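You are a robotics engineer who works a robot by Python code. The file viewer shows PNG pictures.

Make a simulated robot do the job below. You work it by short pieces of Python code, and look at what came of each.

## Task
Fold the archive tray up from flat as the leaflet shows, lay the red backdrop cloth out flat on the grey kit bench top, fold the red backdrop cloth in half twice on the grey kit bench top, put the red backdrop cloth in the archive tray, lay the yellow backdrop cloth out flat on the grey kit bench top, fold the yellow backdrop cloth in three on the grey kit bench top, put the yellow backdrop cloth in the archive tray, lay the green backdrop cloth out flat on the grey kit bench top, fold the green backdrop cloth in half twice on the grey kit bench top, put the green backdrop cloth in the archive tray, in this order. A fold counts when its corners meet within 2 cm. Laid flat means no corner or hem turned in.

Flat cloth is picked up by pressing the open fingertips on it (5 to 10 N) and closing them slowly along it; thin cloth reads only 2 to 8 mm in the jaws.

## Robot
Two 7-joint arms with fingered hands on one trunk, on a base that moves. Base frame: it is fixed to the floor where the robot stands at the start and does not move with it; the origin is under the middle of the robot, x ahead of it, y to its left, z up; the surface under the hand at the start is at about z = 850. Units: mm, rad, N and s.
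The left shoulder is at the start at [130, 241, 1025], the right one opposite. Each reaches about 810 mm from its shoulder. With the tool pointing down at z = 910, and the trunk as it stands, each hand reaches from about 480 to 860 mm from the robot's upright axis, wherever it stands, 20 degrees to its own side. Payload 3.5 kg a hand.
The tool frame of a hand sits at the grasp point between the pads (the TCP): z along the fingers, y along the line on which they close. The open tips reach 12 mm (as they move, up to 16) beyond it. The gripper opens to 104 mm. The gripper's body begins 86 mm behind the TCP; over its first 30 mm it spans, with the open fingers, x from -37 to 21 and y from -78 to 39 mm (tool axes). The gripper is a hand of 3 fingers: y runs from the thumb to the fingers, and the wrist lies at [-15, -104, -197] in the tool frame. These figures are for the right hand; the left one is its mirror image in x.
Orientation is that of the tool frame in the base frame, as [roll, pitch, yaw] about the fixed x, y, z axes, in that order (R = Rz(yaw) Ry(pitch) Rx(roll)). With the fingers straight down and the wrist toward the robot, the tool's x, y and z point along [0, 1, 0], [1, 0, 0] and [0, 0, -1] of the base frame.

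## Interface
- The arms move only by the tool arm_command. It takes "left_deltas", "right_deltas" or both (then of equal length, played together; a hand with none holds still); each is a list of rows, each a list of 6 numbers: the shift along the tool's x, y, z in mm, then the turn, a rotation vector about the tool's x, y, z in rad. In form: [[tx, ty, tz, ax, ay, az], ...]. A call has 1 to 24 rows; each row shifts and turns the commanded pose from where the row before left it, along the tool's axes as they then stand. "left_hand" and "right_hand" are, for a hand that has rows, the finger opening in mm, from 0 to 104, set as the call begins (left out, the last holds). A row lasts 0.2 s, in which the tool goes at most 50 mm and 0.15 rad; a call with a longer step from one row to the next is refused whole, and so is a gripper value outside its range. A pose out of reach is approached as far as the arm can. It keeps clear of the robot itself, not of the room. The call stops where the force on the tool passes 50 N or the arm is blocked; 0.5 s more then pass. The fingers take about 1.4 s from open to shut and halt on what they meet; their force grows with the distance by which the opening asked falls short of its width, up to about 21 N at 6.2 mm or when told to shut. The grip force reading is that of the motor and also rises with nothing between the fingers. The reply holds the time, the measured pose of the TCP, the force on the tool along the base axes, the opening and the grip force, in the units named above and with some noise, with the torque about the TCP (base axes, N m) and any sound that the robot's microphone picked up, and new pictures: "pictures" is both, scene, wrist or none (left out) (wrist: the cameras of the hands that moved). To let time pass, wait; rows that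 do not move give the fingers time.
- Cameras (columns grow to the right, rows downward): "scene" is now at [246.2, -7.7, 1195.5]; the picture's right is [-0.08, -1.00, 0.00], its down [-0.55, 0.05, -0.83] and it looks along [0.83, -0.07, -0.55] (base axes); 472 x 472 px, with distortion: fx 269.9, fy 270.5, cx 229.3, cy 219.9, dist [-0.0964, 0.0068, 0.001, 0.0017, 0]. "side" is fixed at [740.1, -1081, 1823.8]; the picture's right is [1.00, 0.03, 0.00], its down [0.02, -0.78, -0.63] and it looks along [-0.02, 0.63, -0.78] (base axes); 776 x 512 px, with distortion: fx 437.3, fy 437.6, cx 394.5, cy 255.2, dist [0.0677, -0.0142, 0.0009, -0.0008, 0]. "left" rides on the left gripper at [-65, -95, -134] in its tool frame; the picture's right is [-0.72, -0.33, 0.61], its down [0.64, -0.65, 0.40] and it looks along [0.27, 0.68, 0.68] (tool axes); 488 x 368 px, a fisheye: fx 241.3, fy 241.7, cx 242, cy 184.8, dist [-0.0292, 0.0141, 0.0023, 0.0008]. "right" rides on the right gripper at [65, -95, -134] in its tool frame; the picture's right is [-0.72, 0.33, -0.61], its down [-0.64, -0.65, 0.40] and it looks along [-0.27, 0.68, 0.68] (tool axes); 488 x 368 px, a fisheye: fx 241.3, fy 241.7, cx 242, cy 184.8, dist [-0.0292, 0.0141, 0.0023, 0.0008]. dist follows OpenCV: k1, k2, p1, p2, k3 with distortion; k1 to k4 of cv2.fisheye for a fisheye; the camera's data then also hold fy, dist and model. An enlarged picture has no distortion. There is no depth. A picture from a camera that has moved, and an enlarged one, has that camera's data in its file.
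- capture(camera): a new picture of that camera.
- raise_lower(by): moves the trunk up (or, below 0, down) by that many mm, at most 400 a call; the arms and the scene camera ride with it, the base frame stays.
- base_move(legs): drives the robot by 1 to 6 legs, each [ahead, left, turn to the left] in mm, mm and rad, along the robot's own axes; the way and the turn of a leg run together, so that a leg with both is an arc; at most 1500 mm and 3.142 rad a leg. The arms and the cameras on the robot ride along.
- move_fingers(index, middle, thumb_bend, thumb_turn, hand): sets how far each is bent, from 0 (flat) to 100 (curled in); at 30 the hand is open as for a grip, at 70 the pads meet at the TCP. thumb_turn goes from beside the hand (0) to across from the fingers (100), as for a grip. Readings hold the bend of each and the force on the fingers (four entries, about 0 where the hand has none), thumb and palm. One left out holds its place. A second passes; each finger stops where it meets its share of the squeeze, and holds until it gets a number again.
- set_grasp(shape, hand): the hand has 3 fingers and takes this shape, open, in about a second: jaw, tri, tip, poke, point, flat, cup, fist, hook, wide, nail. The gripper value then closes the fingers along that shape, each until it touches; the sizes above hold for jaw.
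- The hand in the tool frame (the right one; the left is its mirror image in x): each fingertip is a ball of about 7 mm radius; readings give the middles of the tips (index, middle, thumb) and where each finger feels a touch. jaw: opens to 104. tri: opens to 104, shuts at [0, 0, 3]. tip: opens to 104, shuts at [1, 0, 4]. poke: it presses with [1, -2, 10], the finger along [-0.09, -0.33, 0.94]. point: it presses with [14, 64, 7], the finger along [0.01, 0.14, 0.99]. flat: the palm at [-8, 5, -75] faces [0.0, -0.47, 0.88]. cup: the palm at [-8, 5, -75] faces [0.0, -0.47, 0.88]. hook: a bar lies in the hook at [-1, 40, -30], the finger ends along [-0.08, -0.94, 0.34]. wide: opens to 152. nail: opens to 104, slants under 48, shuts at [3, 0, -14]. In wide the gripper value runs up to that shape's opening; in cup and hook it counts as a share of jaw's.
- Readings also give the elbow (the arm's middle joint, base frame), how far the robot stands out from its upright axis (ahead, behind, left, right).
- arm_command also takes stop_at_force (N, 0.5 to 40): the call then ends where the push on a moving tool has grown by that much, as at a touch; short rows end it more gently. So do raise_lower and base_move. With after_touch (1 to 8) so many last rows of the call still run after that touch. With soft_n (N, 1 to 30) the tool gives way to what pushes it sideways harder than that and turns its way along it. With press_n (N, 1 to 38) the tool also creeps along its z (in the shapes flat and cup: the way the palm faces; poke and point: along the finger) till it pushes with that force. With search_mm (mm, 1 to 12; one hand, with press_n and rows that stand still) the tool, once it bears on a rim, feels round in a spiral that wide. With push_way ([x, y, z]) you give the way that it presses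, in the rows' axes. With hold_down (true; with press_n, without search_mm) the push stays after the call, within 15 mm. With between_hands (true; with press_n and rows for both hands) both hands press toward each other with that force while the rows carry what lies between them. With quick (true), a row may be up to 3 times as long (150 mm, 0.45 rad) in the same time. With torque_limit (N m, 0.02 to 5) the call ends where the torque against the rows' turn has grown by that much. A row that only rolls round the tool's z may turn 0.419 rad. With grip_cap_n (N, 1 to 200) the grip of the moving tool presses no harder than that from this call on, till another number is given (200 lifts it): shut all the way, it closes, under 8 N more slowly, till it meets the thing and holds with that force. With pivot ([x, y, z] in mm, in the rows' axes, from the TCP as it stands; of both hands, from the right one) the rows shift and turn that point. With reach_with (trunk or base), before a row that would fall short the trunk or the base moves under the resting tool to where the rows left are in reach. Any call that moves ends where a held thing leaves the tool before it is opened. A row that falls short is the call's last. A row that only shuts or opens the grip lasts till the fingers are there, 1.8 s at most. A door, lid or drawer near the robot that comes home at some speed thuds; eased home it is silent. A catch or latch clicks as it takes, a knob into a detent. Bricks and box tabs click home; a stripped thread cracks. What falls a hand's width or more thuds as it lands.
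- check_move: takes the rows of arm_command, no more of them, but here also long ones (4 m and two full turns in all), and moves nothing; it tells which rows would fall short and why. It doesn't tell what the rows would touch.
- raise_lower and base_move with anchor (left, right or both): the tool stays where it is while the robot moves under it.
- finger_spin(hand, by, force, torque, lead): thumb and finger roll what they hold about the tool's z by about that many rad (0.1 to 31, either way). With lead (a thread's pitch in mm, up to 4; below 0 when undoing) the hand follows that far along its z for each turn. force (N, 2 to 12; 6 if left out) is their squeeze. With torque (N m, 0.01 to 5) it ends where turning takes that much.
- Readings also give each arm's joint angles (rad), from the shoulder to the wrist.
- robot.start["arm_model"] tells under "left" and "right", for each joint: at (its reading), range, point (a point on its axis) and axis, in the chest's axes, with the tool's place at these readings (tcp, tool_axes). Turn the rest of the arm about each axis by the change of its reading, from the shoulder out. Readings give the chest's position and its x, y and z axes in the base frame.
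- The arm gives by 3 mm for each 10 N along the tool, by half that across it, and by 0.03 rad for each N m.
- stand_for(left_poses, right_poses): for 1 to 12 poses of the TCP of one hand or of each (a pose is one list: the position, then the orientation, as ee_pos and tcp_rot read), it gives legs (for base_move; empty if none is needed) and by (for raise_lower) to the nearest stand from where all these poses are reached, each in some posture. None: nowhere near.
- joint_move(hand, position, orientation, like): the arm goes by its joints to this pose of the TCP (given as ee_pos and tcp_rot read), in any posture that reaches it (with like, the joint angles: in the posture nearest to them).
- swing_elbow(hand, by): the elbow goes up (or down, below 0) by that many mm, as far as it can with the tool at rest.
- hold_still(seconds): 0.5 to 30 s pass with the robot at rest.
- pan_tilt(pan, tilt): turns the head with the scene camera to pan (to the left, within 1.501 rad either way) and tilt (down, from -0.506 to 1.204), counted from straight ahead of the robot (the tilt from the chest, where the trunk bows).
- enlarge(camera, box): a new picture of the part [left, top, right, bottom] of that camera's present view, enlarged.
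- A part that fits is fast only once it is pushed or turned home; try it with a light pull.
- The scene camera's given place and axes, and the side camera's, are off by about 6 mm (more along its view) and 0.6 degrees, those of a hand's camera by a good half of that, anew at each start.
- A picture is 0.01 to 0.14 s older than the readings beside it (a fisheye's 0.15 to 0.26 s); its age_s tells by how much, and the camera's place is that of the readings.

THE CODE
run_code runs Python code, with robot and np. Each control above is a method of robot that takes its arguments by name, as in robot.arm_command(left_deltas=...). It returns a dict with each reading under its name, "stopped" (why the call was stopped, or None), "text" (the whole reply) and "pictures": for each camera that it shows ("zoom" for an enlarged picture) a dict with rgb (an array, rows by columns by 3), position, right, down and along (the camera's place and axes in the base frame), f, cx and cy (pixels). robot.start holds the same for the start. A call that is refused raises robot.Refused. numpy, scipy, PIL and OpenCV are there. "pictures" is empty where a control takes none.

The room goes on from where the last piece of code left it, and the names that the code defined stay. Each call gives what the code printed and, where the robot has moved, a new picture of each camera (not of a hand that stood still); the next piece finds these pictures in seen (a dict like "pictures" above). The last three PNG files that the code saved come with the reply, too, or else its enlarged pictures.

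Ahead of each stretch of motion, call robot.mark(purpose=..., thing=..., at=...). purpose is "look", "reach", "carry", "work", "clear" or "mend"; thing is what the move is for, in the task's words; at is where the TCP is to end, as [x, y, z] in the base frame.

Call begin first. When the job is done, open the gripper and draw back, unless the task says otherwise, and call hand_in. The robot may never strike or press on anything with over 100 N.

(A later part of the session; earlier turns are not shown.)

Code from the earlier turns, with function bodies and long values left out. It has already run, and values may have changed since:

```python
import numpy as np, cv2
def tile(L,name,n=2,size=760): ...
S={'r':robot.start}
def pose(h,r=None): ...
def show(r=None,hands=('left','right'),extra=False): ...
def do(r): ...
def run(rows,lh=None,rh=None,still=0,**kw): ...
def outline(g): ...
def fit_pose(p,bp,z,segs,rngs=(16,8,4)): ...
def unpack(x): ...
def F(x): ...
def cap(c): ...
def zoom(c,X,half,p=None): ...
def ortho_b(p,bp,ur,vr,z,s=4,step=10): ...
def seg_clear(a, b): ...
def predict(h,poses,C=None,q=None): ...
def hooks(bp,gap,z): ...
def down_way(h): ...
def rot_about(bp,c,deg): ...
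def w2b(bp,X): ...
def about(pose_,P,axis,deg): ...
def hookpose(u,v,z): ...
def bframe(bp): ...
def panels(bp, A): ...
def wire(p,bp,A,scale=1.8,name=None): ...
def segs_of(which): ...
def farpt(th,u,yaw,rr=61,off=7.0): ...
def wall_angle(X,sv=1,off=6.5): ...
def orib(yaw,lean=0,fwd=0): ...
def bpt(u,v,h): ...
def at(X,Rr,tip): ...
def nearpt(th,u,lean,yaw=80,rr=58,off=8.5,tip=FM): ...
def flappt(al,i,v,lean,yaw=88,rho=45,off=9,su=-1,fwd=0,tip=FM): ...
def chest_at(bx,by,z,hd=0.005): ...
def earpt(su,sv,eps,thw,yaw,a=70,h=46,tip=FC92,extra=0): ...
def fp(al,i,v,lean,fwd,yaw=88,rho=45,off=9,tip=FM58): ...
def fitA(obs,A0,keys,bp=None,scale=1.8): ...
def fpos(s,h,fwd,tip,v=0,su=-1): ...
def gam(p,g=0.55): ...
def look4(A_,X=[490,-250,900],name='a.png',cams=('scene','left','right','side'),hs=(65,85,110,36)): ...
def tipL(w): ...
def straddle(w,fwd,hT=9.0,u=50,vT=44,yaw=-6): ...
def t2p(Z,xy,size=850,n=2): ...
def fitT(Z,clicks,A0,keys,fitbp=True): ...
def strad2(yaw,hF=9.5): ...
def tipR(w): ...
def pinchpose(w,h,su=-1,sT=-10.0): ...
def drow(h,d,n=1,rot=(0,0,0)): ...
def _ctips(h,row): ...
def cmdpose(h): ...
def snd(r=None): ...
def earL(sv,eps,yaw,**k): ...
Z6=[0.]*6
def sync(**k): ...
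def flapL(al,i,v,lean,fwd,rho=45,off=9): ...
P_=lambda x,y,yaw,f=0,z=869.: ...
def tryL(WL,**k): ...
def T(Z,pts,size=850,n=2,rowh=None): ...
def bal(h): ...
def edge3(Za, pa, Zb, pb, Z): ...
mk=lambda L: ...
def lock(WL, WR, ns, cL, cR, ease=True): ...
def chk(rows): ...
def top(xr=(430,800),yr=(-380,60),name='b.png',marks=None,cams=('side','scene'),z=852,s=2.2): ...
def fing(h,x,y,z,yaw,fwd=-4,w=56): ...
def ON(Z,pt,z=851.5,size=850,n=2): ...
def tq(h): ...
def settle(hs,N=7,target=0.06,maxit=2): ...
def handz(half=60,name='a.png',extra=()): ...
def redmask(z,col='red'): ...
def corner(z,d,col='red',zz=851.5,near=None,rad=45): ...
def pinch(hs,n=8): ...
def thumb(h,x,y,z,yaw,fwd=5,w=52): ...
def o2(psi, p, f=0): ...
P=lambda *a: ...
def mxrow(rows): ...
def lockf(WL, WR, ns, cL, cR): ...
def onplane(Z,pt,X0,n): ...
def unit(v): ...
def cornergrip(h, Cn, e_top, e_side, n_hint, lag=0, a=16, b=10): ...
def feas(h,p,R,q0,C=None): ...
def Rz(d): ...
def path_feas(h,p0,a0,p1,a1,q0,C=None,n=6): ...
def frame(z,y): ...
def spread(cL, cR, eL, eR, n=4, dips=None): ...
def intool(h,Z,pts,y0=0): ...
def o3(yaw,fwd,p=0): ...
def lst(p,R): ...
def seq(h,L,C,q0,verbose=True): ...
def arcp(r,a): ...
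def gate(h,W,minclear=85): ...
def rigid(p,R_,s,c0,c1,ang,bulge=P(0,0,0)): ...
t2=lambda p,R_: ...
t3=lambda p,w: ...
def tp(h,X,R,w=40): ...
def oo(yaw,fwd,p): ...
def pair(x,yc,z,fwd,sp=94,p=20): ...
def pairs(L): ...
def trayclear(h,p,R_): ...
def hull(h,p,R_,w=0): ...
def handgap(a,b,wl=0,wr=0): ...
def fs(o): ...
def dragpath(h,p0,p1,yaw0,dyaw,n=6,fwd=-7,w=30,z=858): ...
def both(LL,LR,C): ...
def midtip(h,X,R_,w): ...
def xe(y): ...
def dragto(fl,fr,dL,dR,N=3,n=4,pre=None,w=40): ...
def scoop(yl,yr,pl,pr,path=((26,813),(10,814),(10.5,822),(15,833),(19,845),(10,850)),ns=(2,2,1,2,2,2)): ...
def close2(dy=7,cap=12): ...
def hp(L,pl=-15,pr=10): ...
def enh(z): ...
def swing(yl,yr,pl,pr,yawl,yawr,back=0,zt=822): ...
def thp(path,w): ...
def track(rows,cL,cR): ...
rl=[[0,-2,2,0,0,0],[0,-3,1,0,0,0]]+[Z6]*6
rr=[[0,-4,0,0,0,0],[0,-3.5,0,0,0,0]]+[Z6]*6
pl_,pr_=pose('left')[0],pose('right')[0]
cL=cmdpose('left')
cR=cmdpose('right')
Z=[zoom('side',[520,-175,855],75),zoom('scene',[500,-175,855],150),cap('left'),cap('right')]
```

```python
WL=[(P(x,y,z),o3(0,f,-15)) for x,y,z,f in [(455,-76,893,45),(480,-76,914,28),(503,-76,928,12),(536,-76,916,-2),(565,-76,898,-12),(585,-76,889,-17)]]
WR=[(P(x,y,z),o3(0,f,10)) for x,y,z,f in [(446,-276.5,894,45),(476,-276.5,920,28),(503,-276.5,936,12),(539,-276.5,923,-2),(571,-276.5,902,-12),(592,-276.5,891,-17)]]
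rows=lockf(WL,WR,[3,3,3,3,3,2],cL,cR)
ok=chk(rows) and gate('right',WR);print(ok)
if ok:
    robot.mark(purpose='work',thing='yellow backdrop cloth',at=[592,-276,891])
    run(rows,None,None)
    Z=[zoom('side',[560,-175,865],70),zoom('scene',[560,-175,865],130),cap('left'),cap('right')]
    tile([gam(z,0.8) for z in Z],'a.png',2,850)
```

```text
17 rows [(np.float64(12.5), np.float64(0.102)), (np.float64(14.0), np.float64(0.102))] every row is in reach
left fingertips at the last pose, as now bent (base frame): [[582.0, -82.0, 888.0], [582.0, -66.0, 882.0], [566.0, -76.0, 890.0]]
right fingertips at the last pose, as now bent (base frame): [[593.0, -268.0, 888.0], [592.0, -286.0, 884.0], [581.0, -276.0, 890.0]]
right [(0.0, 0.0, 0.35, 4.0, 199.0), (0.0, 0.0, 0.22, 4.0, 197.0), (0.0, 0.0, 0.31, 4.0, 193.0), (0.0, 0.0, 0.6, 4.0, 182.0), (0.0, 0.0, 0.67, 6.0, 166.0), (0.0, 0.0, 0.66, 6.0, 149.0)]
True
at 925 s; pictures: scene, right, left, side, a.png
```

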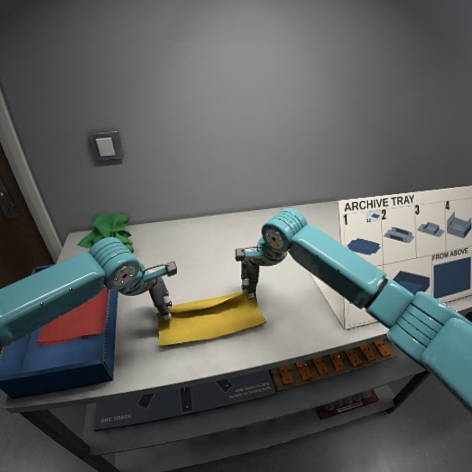

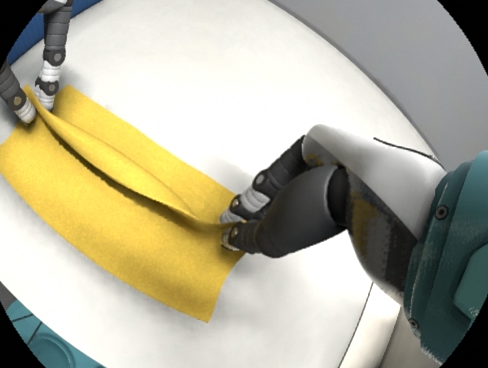

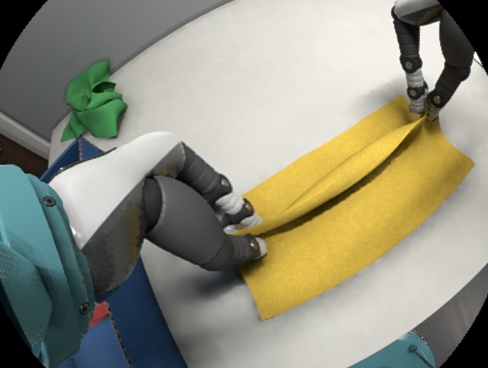

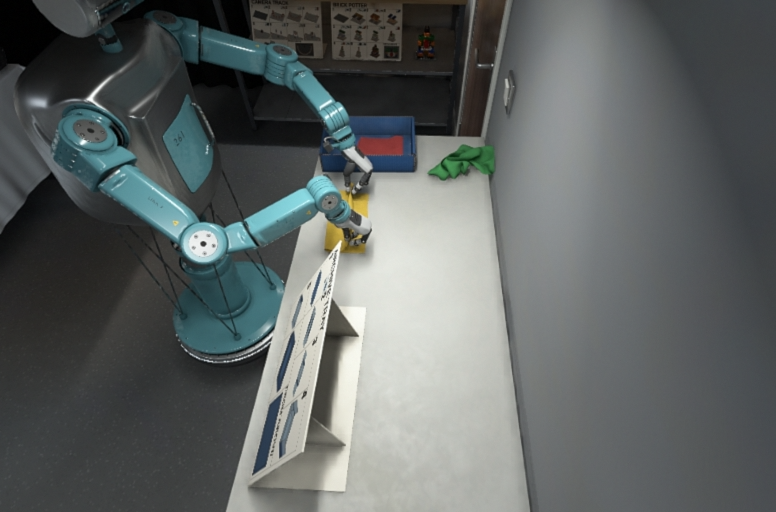

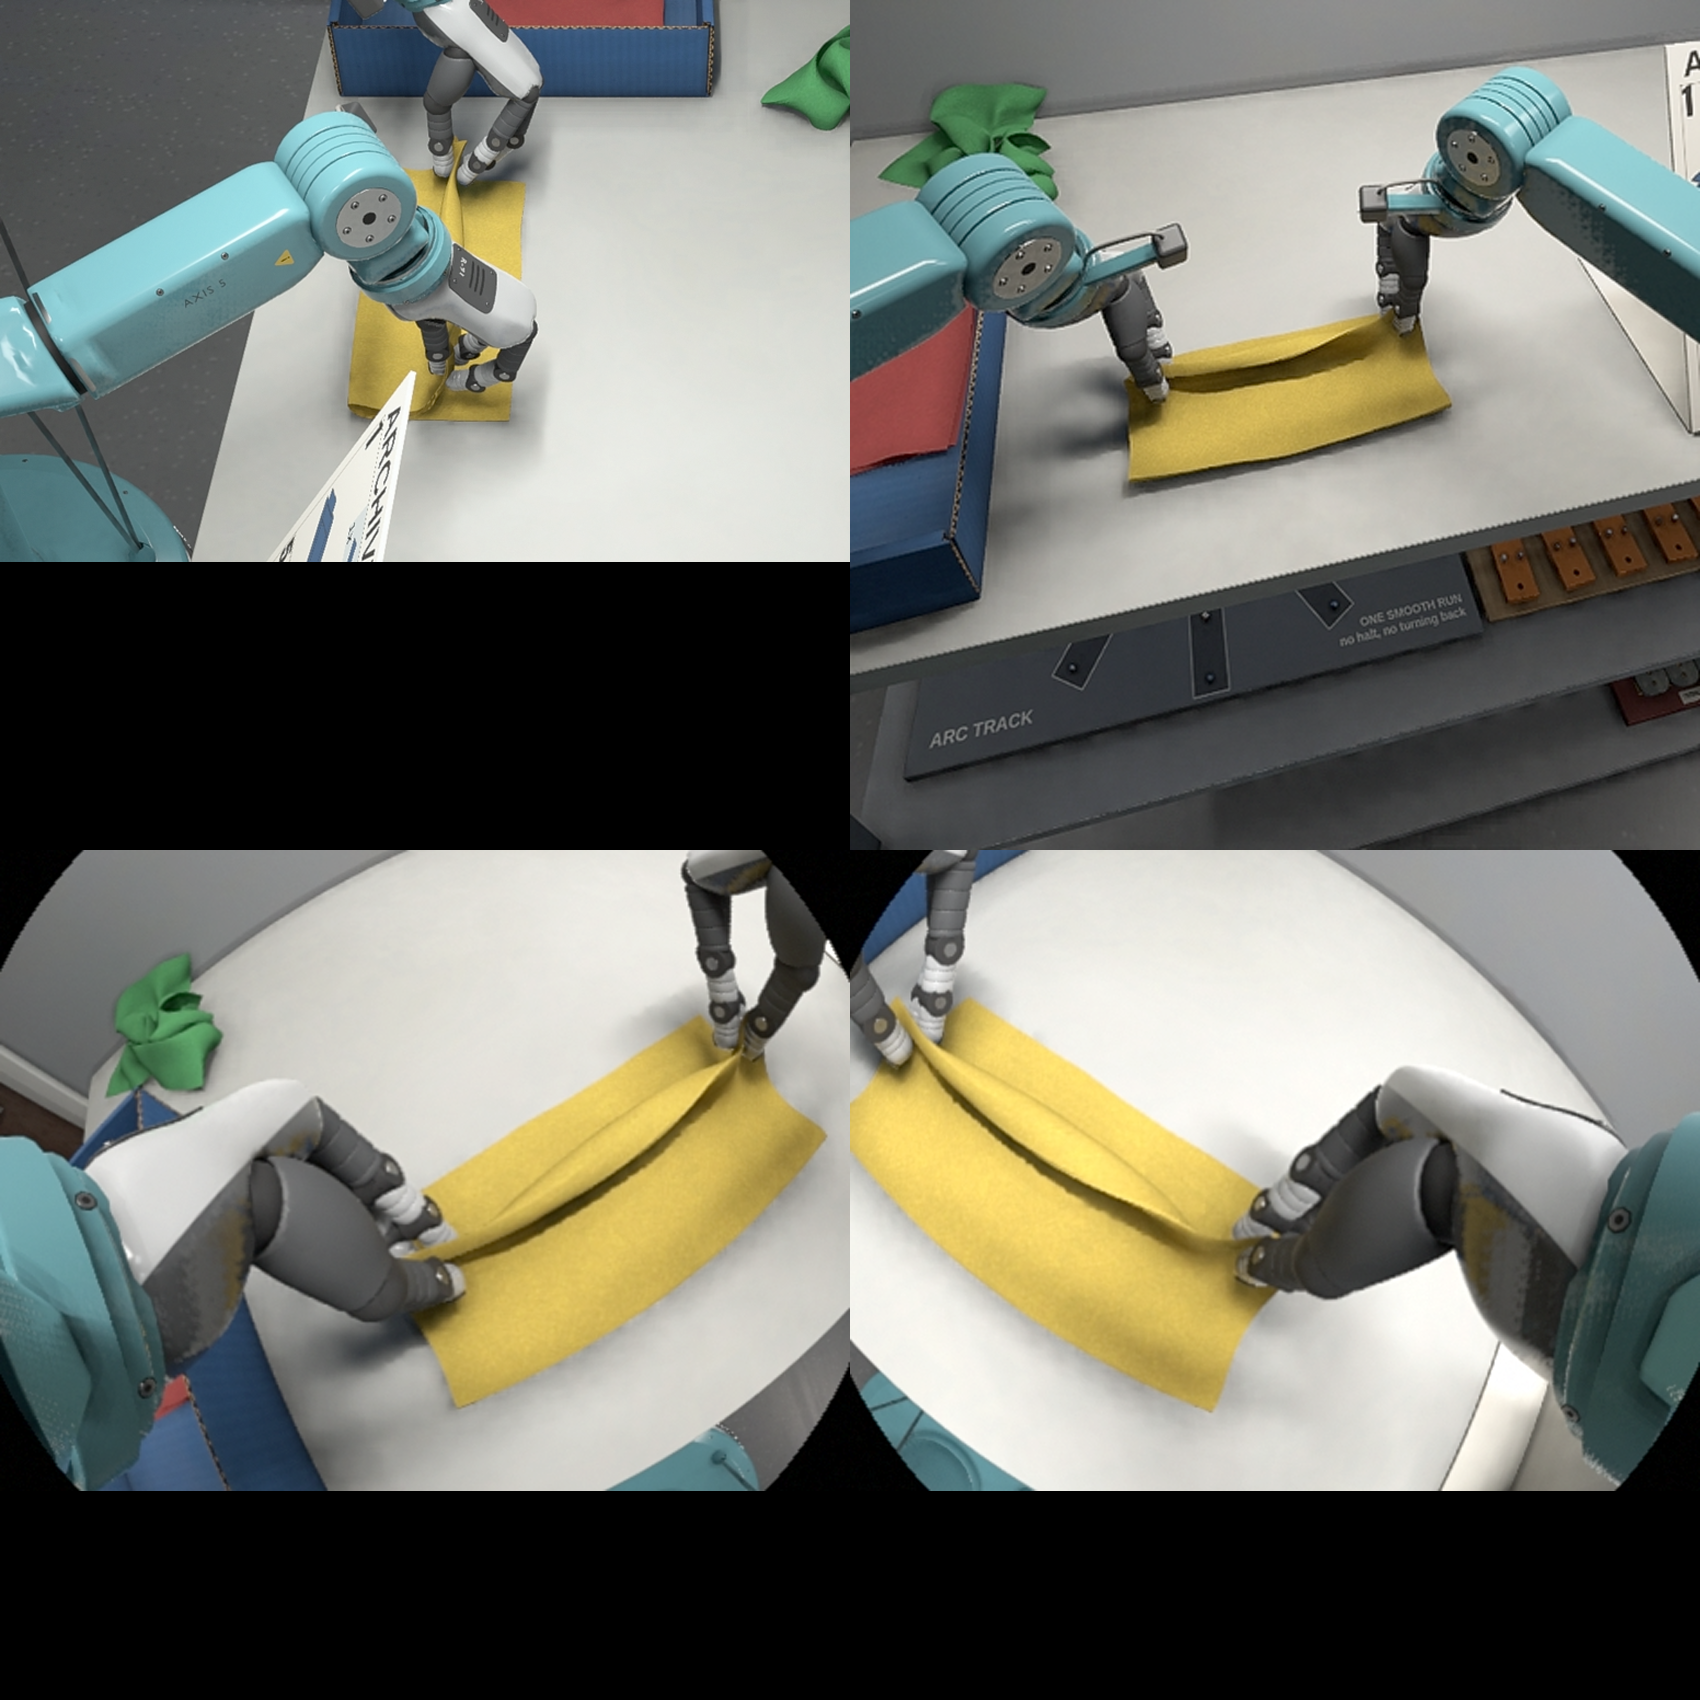

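```python
Z=[zoom('side',[570,-70,880],22),zoom('side',[560,-290,865],24),zoom('right',[580,-70,890],45),zoom('left',[590,-285,885],45),zoom('scene',[520,-60,865],45),zoom('scene',[540,-290,865],45)]
tile([gam(z,0.8) for z in Z],'a.png',2,850)
print(at('left') if False else '', S['r']['left_ee_pos'],S['r']['right_ee_pos'],S['r']['left_contact_force'],S['r']['right_contact_force'])
```

```text
[583.6, -74.6, 889.3] [593.5, -274.9, 890.5] [0.2, 0.0, 1.1] [0.9, -0.1, -1.1]
at 925 s; pictures: none, as the robot has not moved
```

View a.png

```text
The path a.png is not an absolute path, it should start with `/`. Maybe you meant /a.png?
```

```python
import os; print(os.getcwd(), [(f,os.path.getmtime(f)) for f in os.listdir('.') if f.endswith('.png')][:10])
tile([gam(z,0.8) for z in Z[:4]],'c.png',2,850)
tile([gam(z,0.8) for z in Z[4:]],'b.png',2,850)
```

```text
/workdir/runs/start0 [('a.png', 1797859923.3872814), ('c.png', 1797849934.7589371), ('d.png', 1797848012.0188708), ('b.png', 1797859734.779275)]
at 925 s; pictures: c.png, b.png
```

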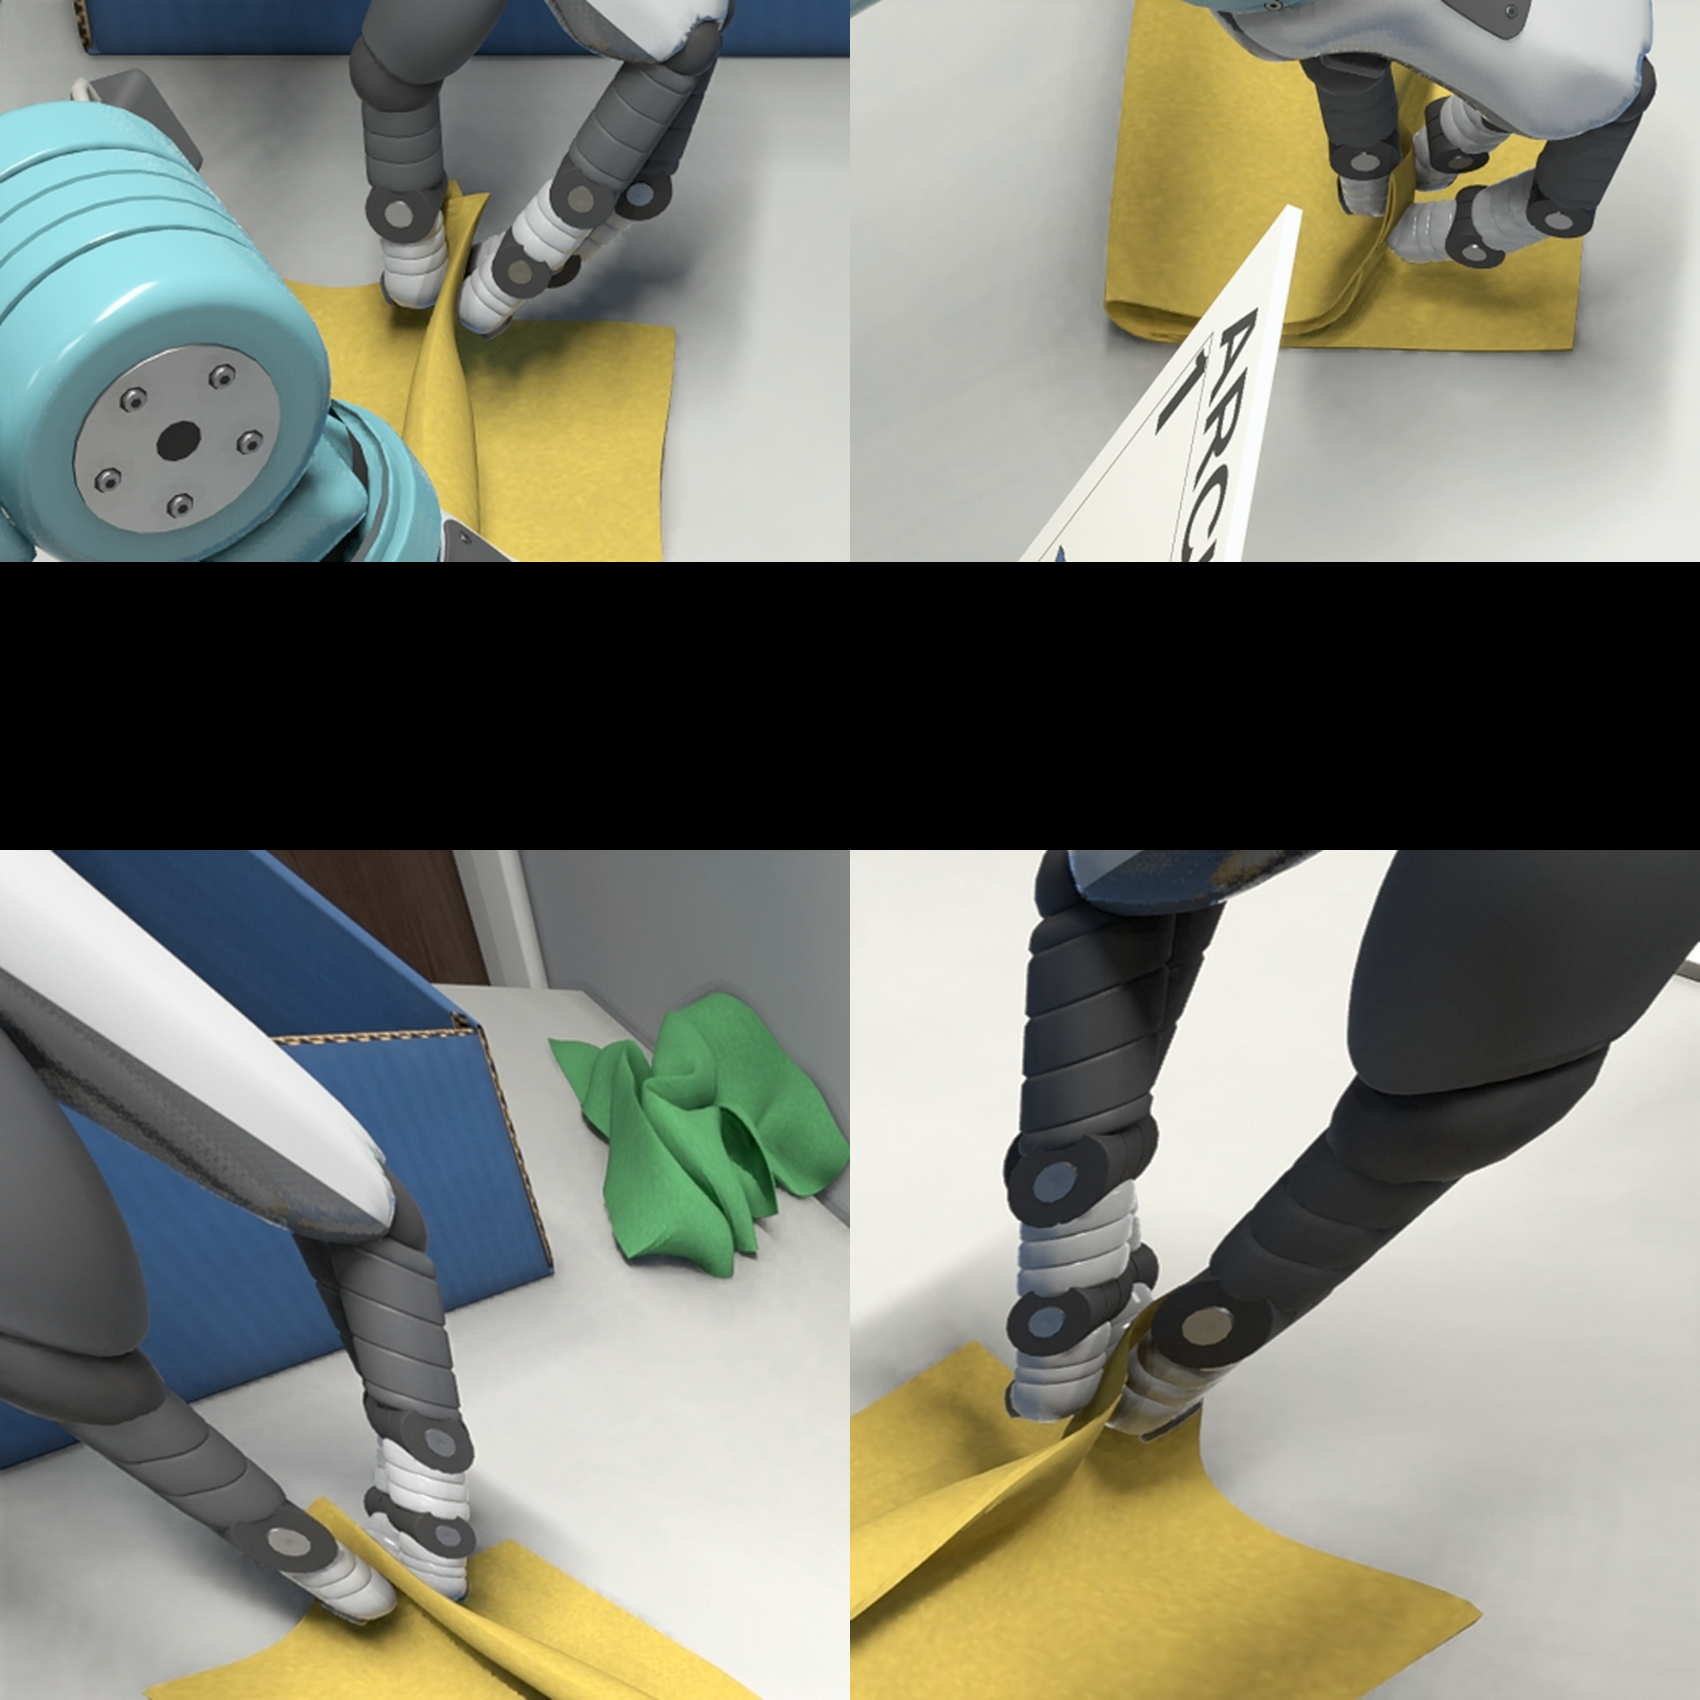

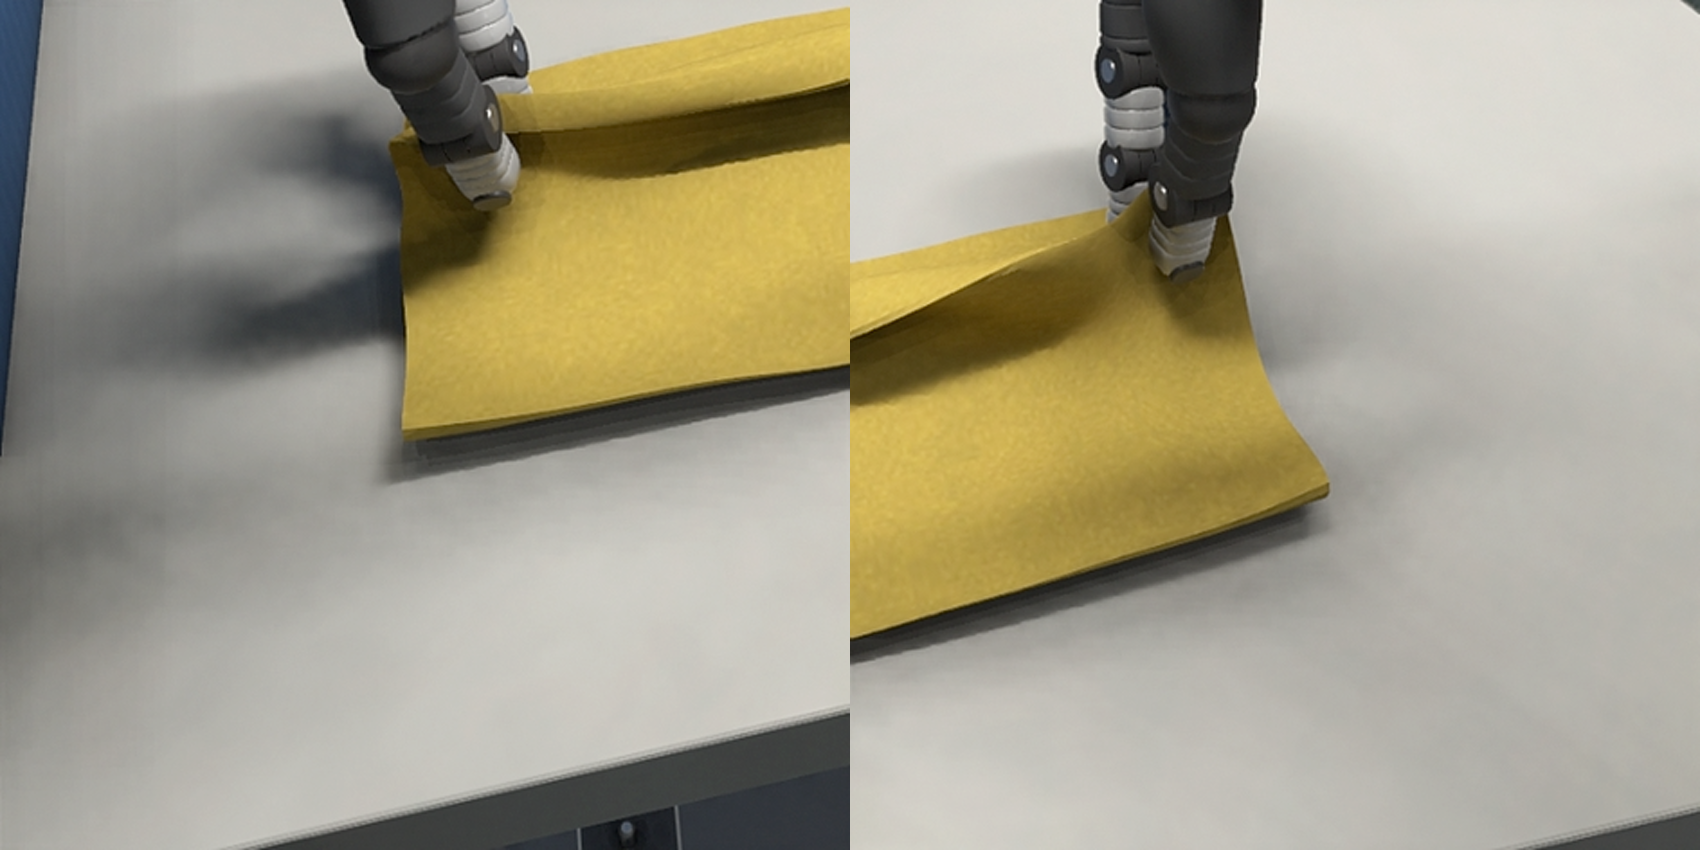

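```python
print('right loop');T(Z,[(1106,298),(1483,1613),(1329,1700+486)])
print('left loop');T(Z,[(145,1692),(404,1700+430)])
print('left tab tip');T(Z,[(490,194),(322,1497)])
print('left tab tip2');T(Z,[(455,181),(322,1497)])
print('far left');T(Z,[(675,328),(513,1542)])
print('far right');T(Z,[(1573,348),(975,1341)])
Z2=[zoom('left',[585,-175,880],60),zoom('right',[585,-175,880],60),zoom('scene',[570,-175,875],65),zoom('side',[570,-150,875],30)]
tile([gam(z,0.8) for z in Z2],'d.png',2,850)
```

```text
right loop
[ 518.2 -295.8  867.2] [0.6 0.4 0.6] [[515.0, -282.3], [517.0, -312.1], [527.7, -300.9]]
left loop
[517.6 -49.1 865.2] [1.3 1.3] [[516.4, -33.6], [525.2, -48.1]]
left tab tip
[585.7 -63.2 904.4] [0. 0.] [[576.7, -4.2], [600.5, -2.0]]
left tab tip2
[580.6 -82.8 923.8] [1.7 1.7] [[567.3, 0.5], [600.5, -2.0]]
far left
[627.6 -56.6 854.4] [0.4 0.4] [[627.3, -52.4], [628.8, -54.2]]
far right
[ 630.8 -295.7  851.5] [0.5 0.5] [[631.2, -295.1], [630.5, -296.3]]
at 925 s; pictures: d.png
```

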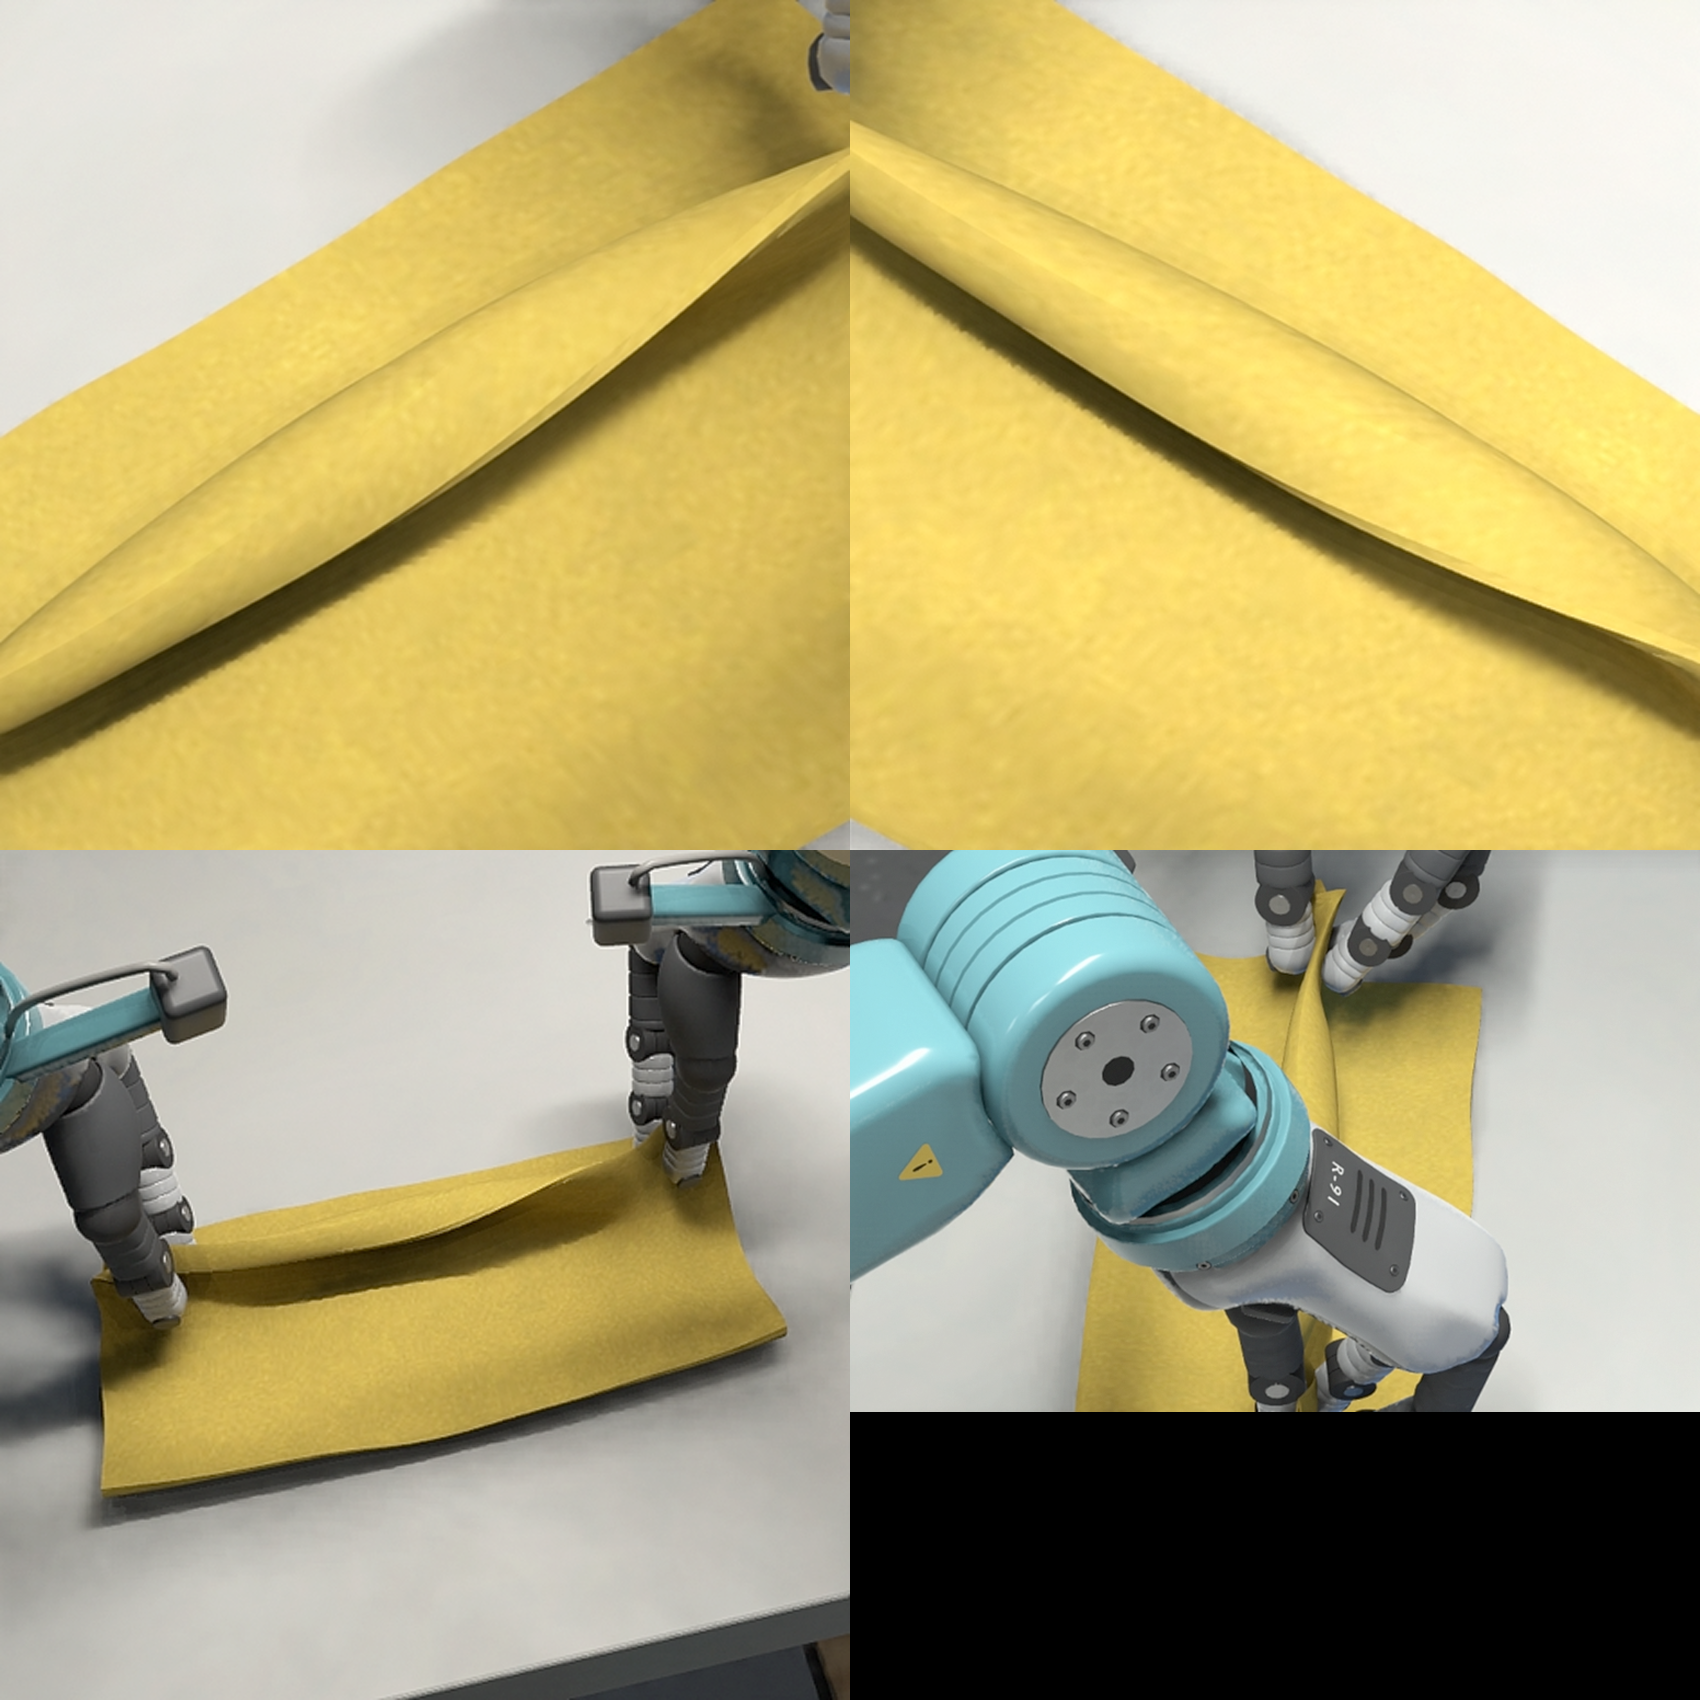

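```python
def prof(Z,pts,y):
    X=np.array([onplane(Z,p,[0,y,0],[0,1,0]) for p in pts]).reshape(-1,3);print(X.round(1).tolist(),np.linalg.norm(np.diff(X,axis=0),axis=1).sum().round(1))
import io,contextlib
prof(Z,[(1106,298),(1160,312),(1220,322),(1290,324),(1335,313),(1370,270),(1390,215),(1402,160),(1410,125)],-296)
Z3=[zoom('side',[582,-62,895],9),zoom('right',[580,-65,895],20),zoom('scene',[580,-62,890],20),zoom('left',[580,-62,895],50)]
tile([gam(z,0.7) for z in Z3],'c.png',2,850)
```

```text
[[518.9, -296.0, 867.8], [531.5, -296.0, 862.8], [545.7, -296.0, 859.5], [562.8, -296.0, 859.2], [574.2, -296.0, 863.8], [584.1, -296.0, 880.4], [590.6, -296.0, 901.0], [595.1, -296.0, 920.9], [598.0, -296.0, 933.4]] 131.6
at 925 s; pictures: c.png
```

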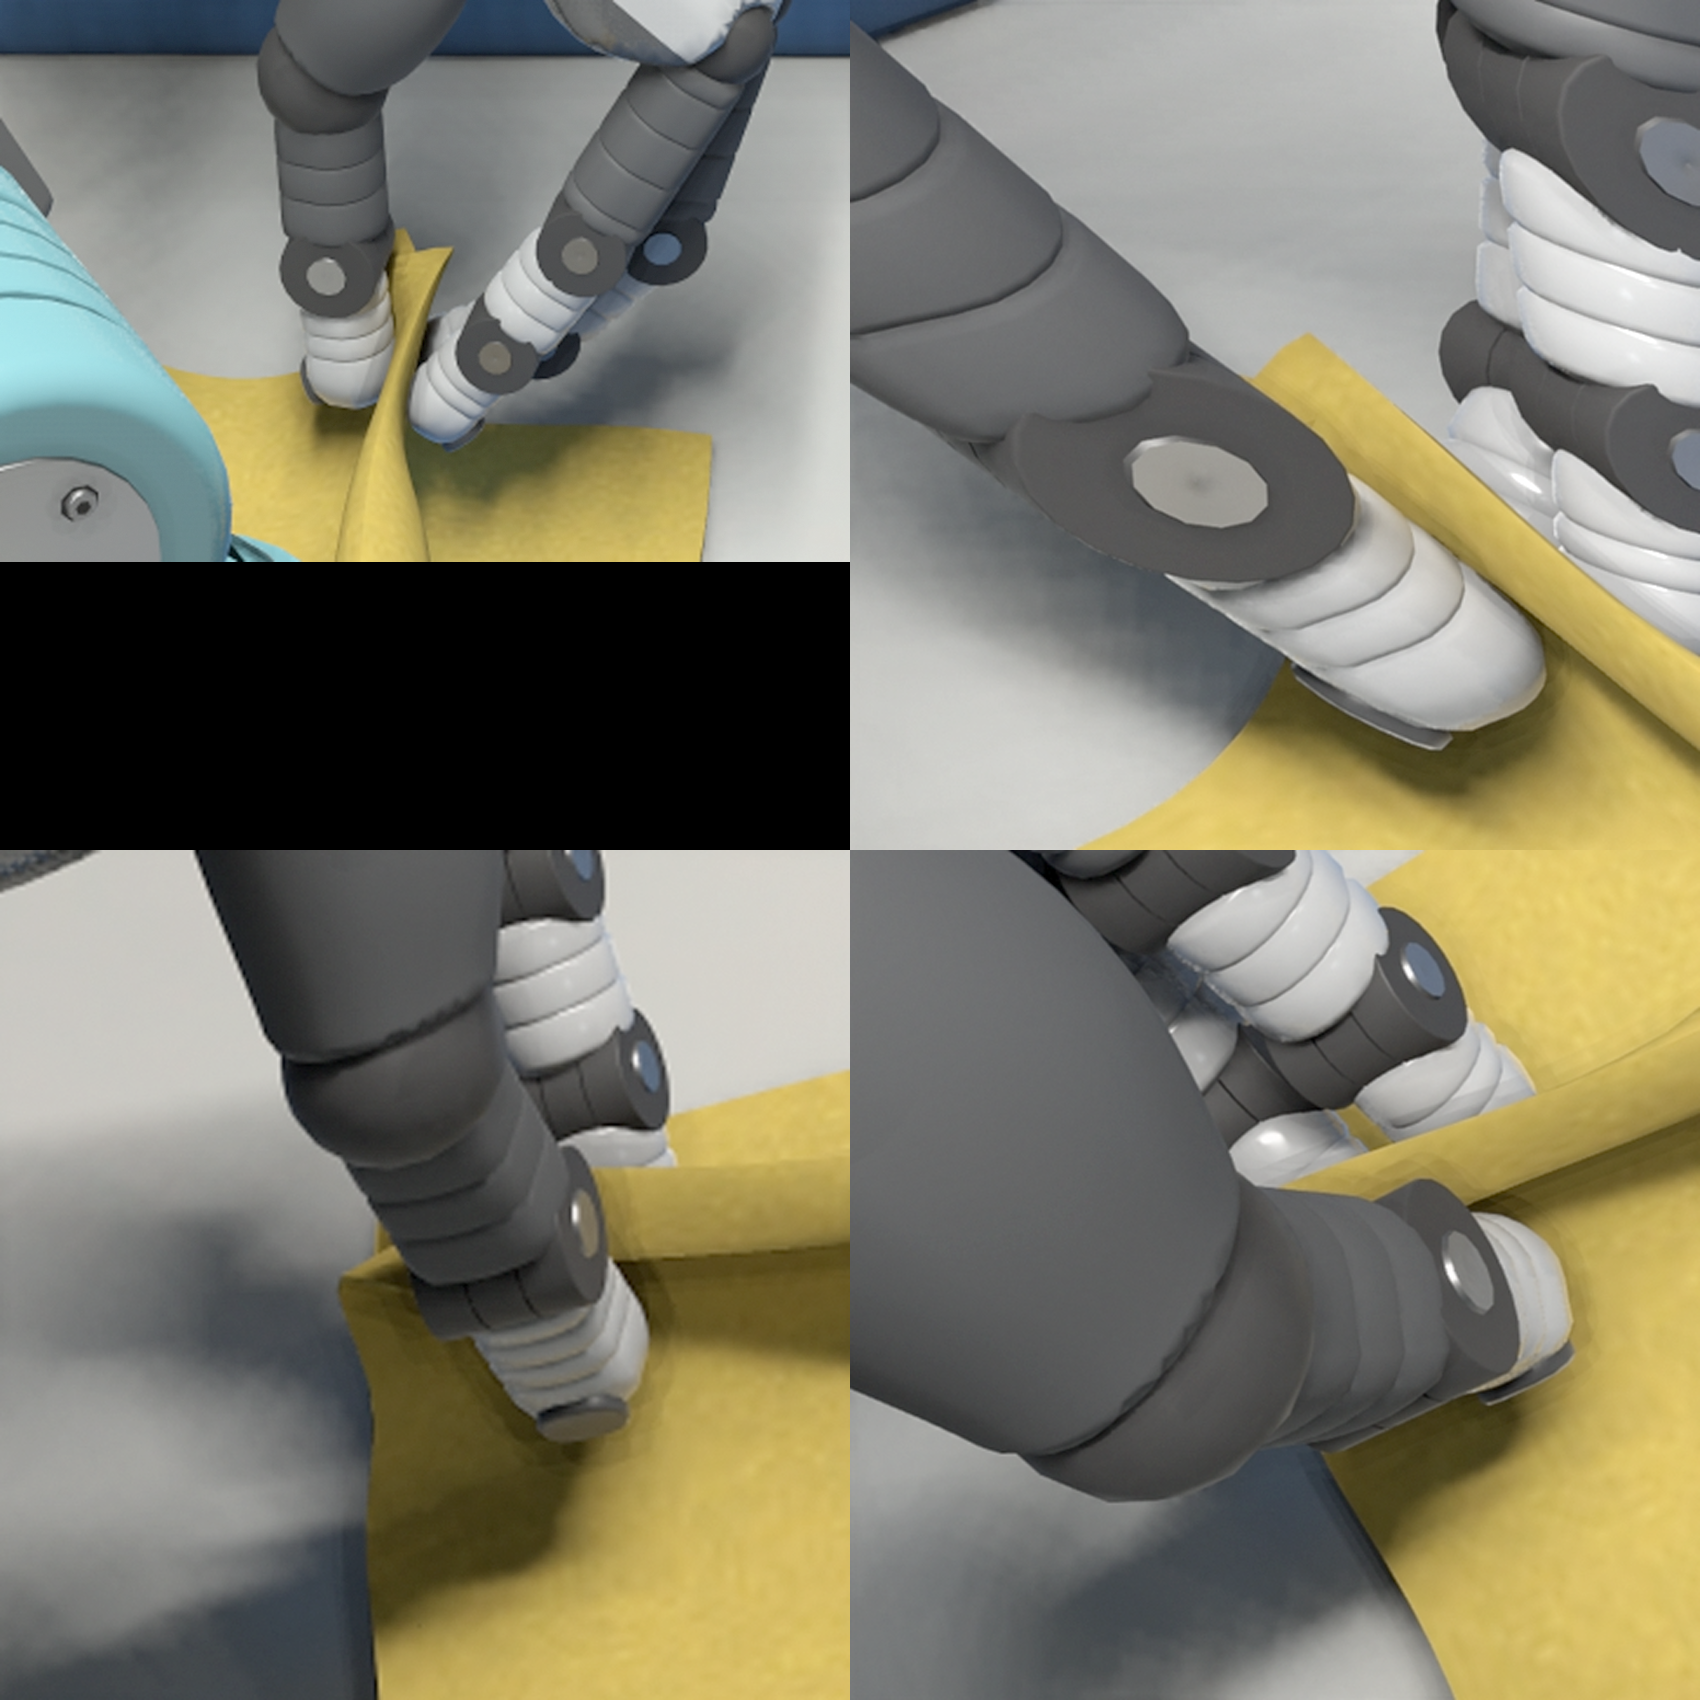

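```python
cL=cmdpose('left');cR=cmdpose('right')
WL=[(P(594,-75.8,884),o3(0,-19,-15)),(P(601,-75.5,876),o3(0,-20,-15))]
WR=[(P(600,-277.3,885),o3(0,-19,10)),(P(606,-277.8,876),o3(0,-20,10))]
rows=lockf(WL,WR,[2,2],cL,cR)
ok=chk(rows) and gate('right',WR) and gate('left',WL);print(ok)
if ok:
    robot.mark(purpose='work',thing='yellow backdrop cloth',at=[606,-278,876])
    run(rows,None,None)
    Z=[zoom('side',[580,-70,870],22),zoom('side',[570,-290,865],24),zoom('right',[580,-110,870],70),zoom('left',[580,-240,870],70)]
    tile([gam(z,0.8) for z in Z],'c.png',2,850)
    Z2=[zoom('scene',[570,-175,870],70)]
    tile([gam(z,0.8) for z in Z2],'d.png',1,1100)
    print(S['r']['left_contact_force'],S['r']['right_contact_force'])
```

```text
4 rows [(np.float64(6.0), np.float64(0.02)), (np.float64(5.7), np.float64(0.02))] every row is in reach
left fingertips at the last pose, as now bent (base frame): [[600.0, -83.0, 875.0], [598.0, -65.0, 869.0], [584.0, -77.0, 878.0]]
right fingertips at the last pose, as now bent (base frame): [[607.0, -269.0, 873.0], [605.0, -287.0, 869.0], [595.0, -278.0, 876.0]]
right [(0.0, 0.0, 0.63, 6.0, 144.0), (0.0, 0.0, 0.65, 6.0, 140.0)]
left [(0.0, 0.0, 0.64, 2.0, 412.0), (0.0, 0.0, 0.6, 2.0, 415.0)]
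True
[-0.5, -0.6, 0.6] [0.0, 2.2, 0.3]
at 926 s; pictures: scene, right, left, side, c.png, d.png
```

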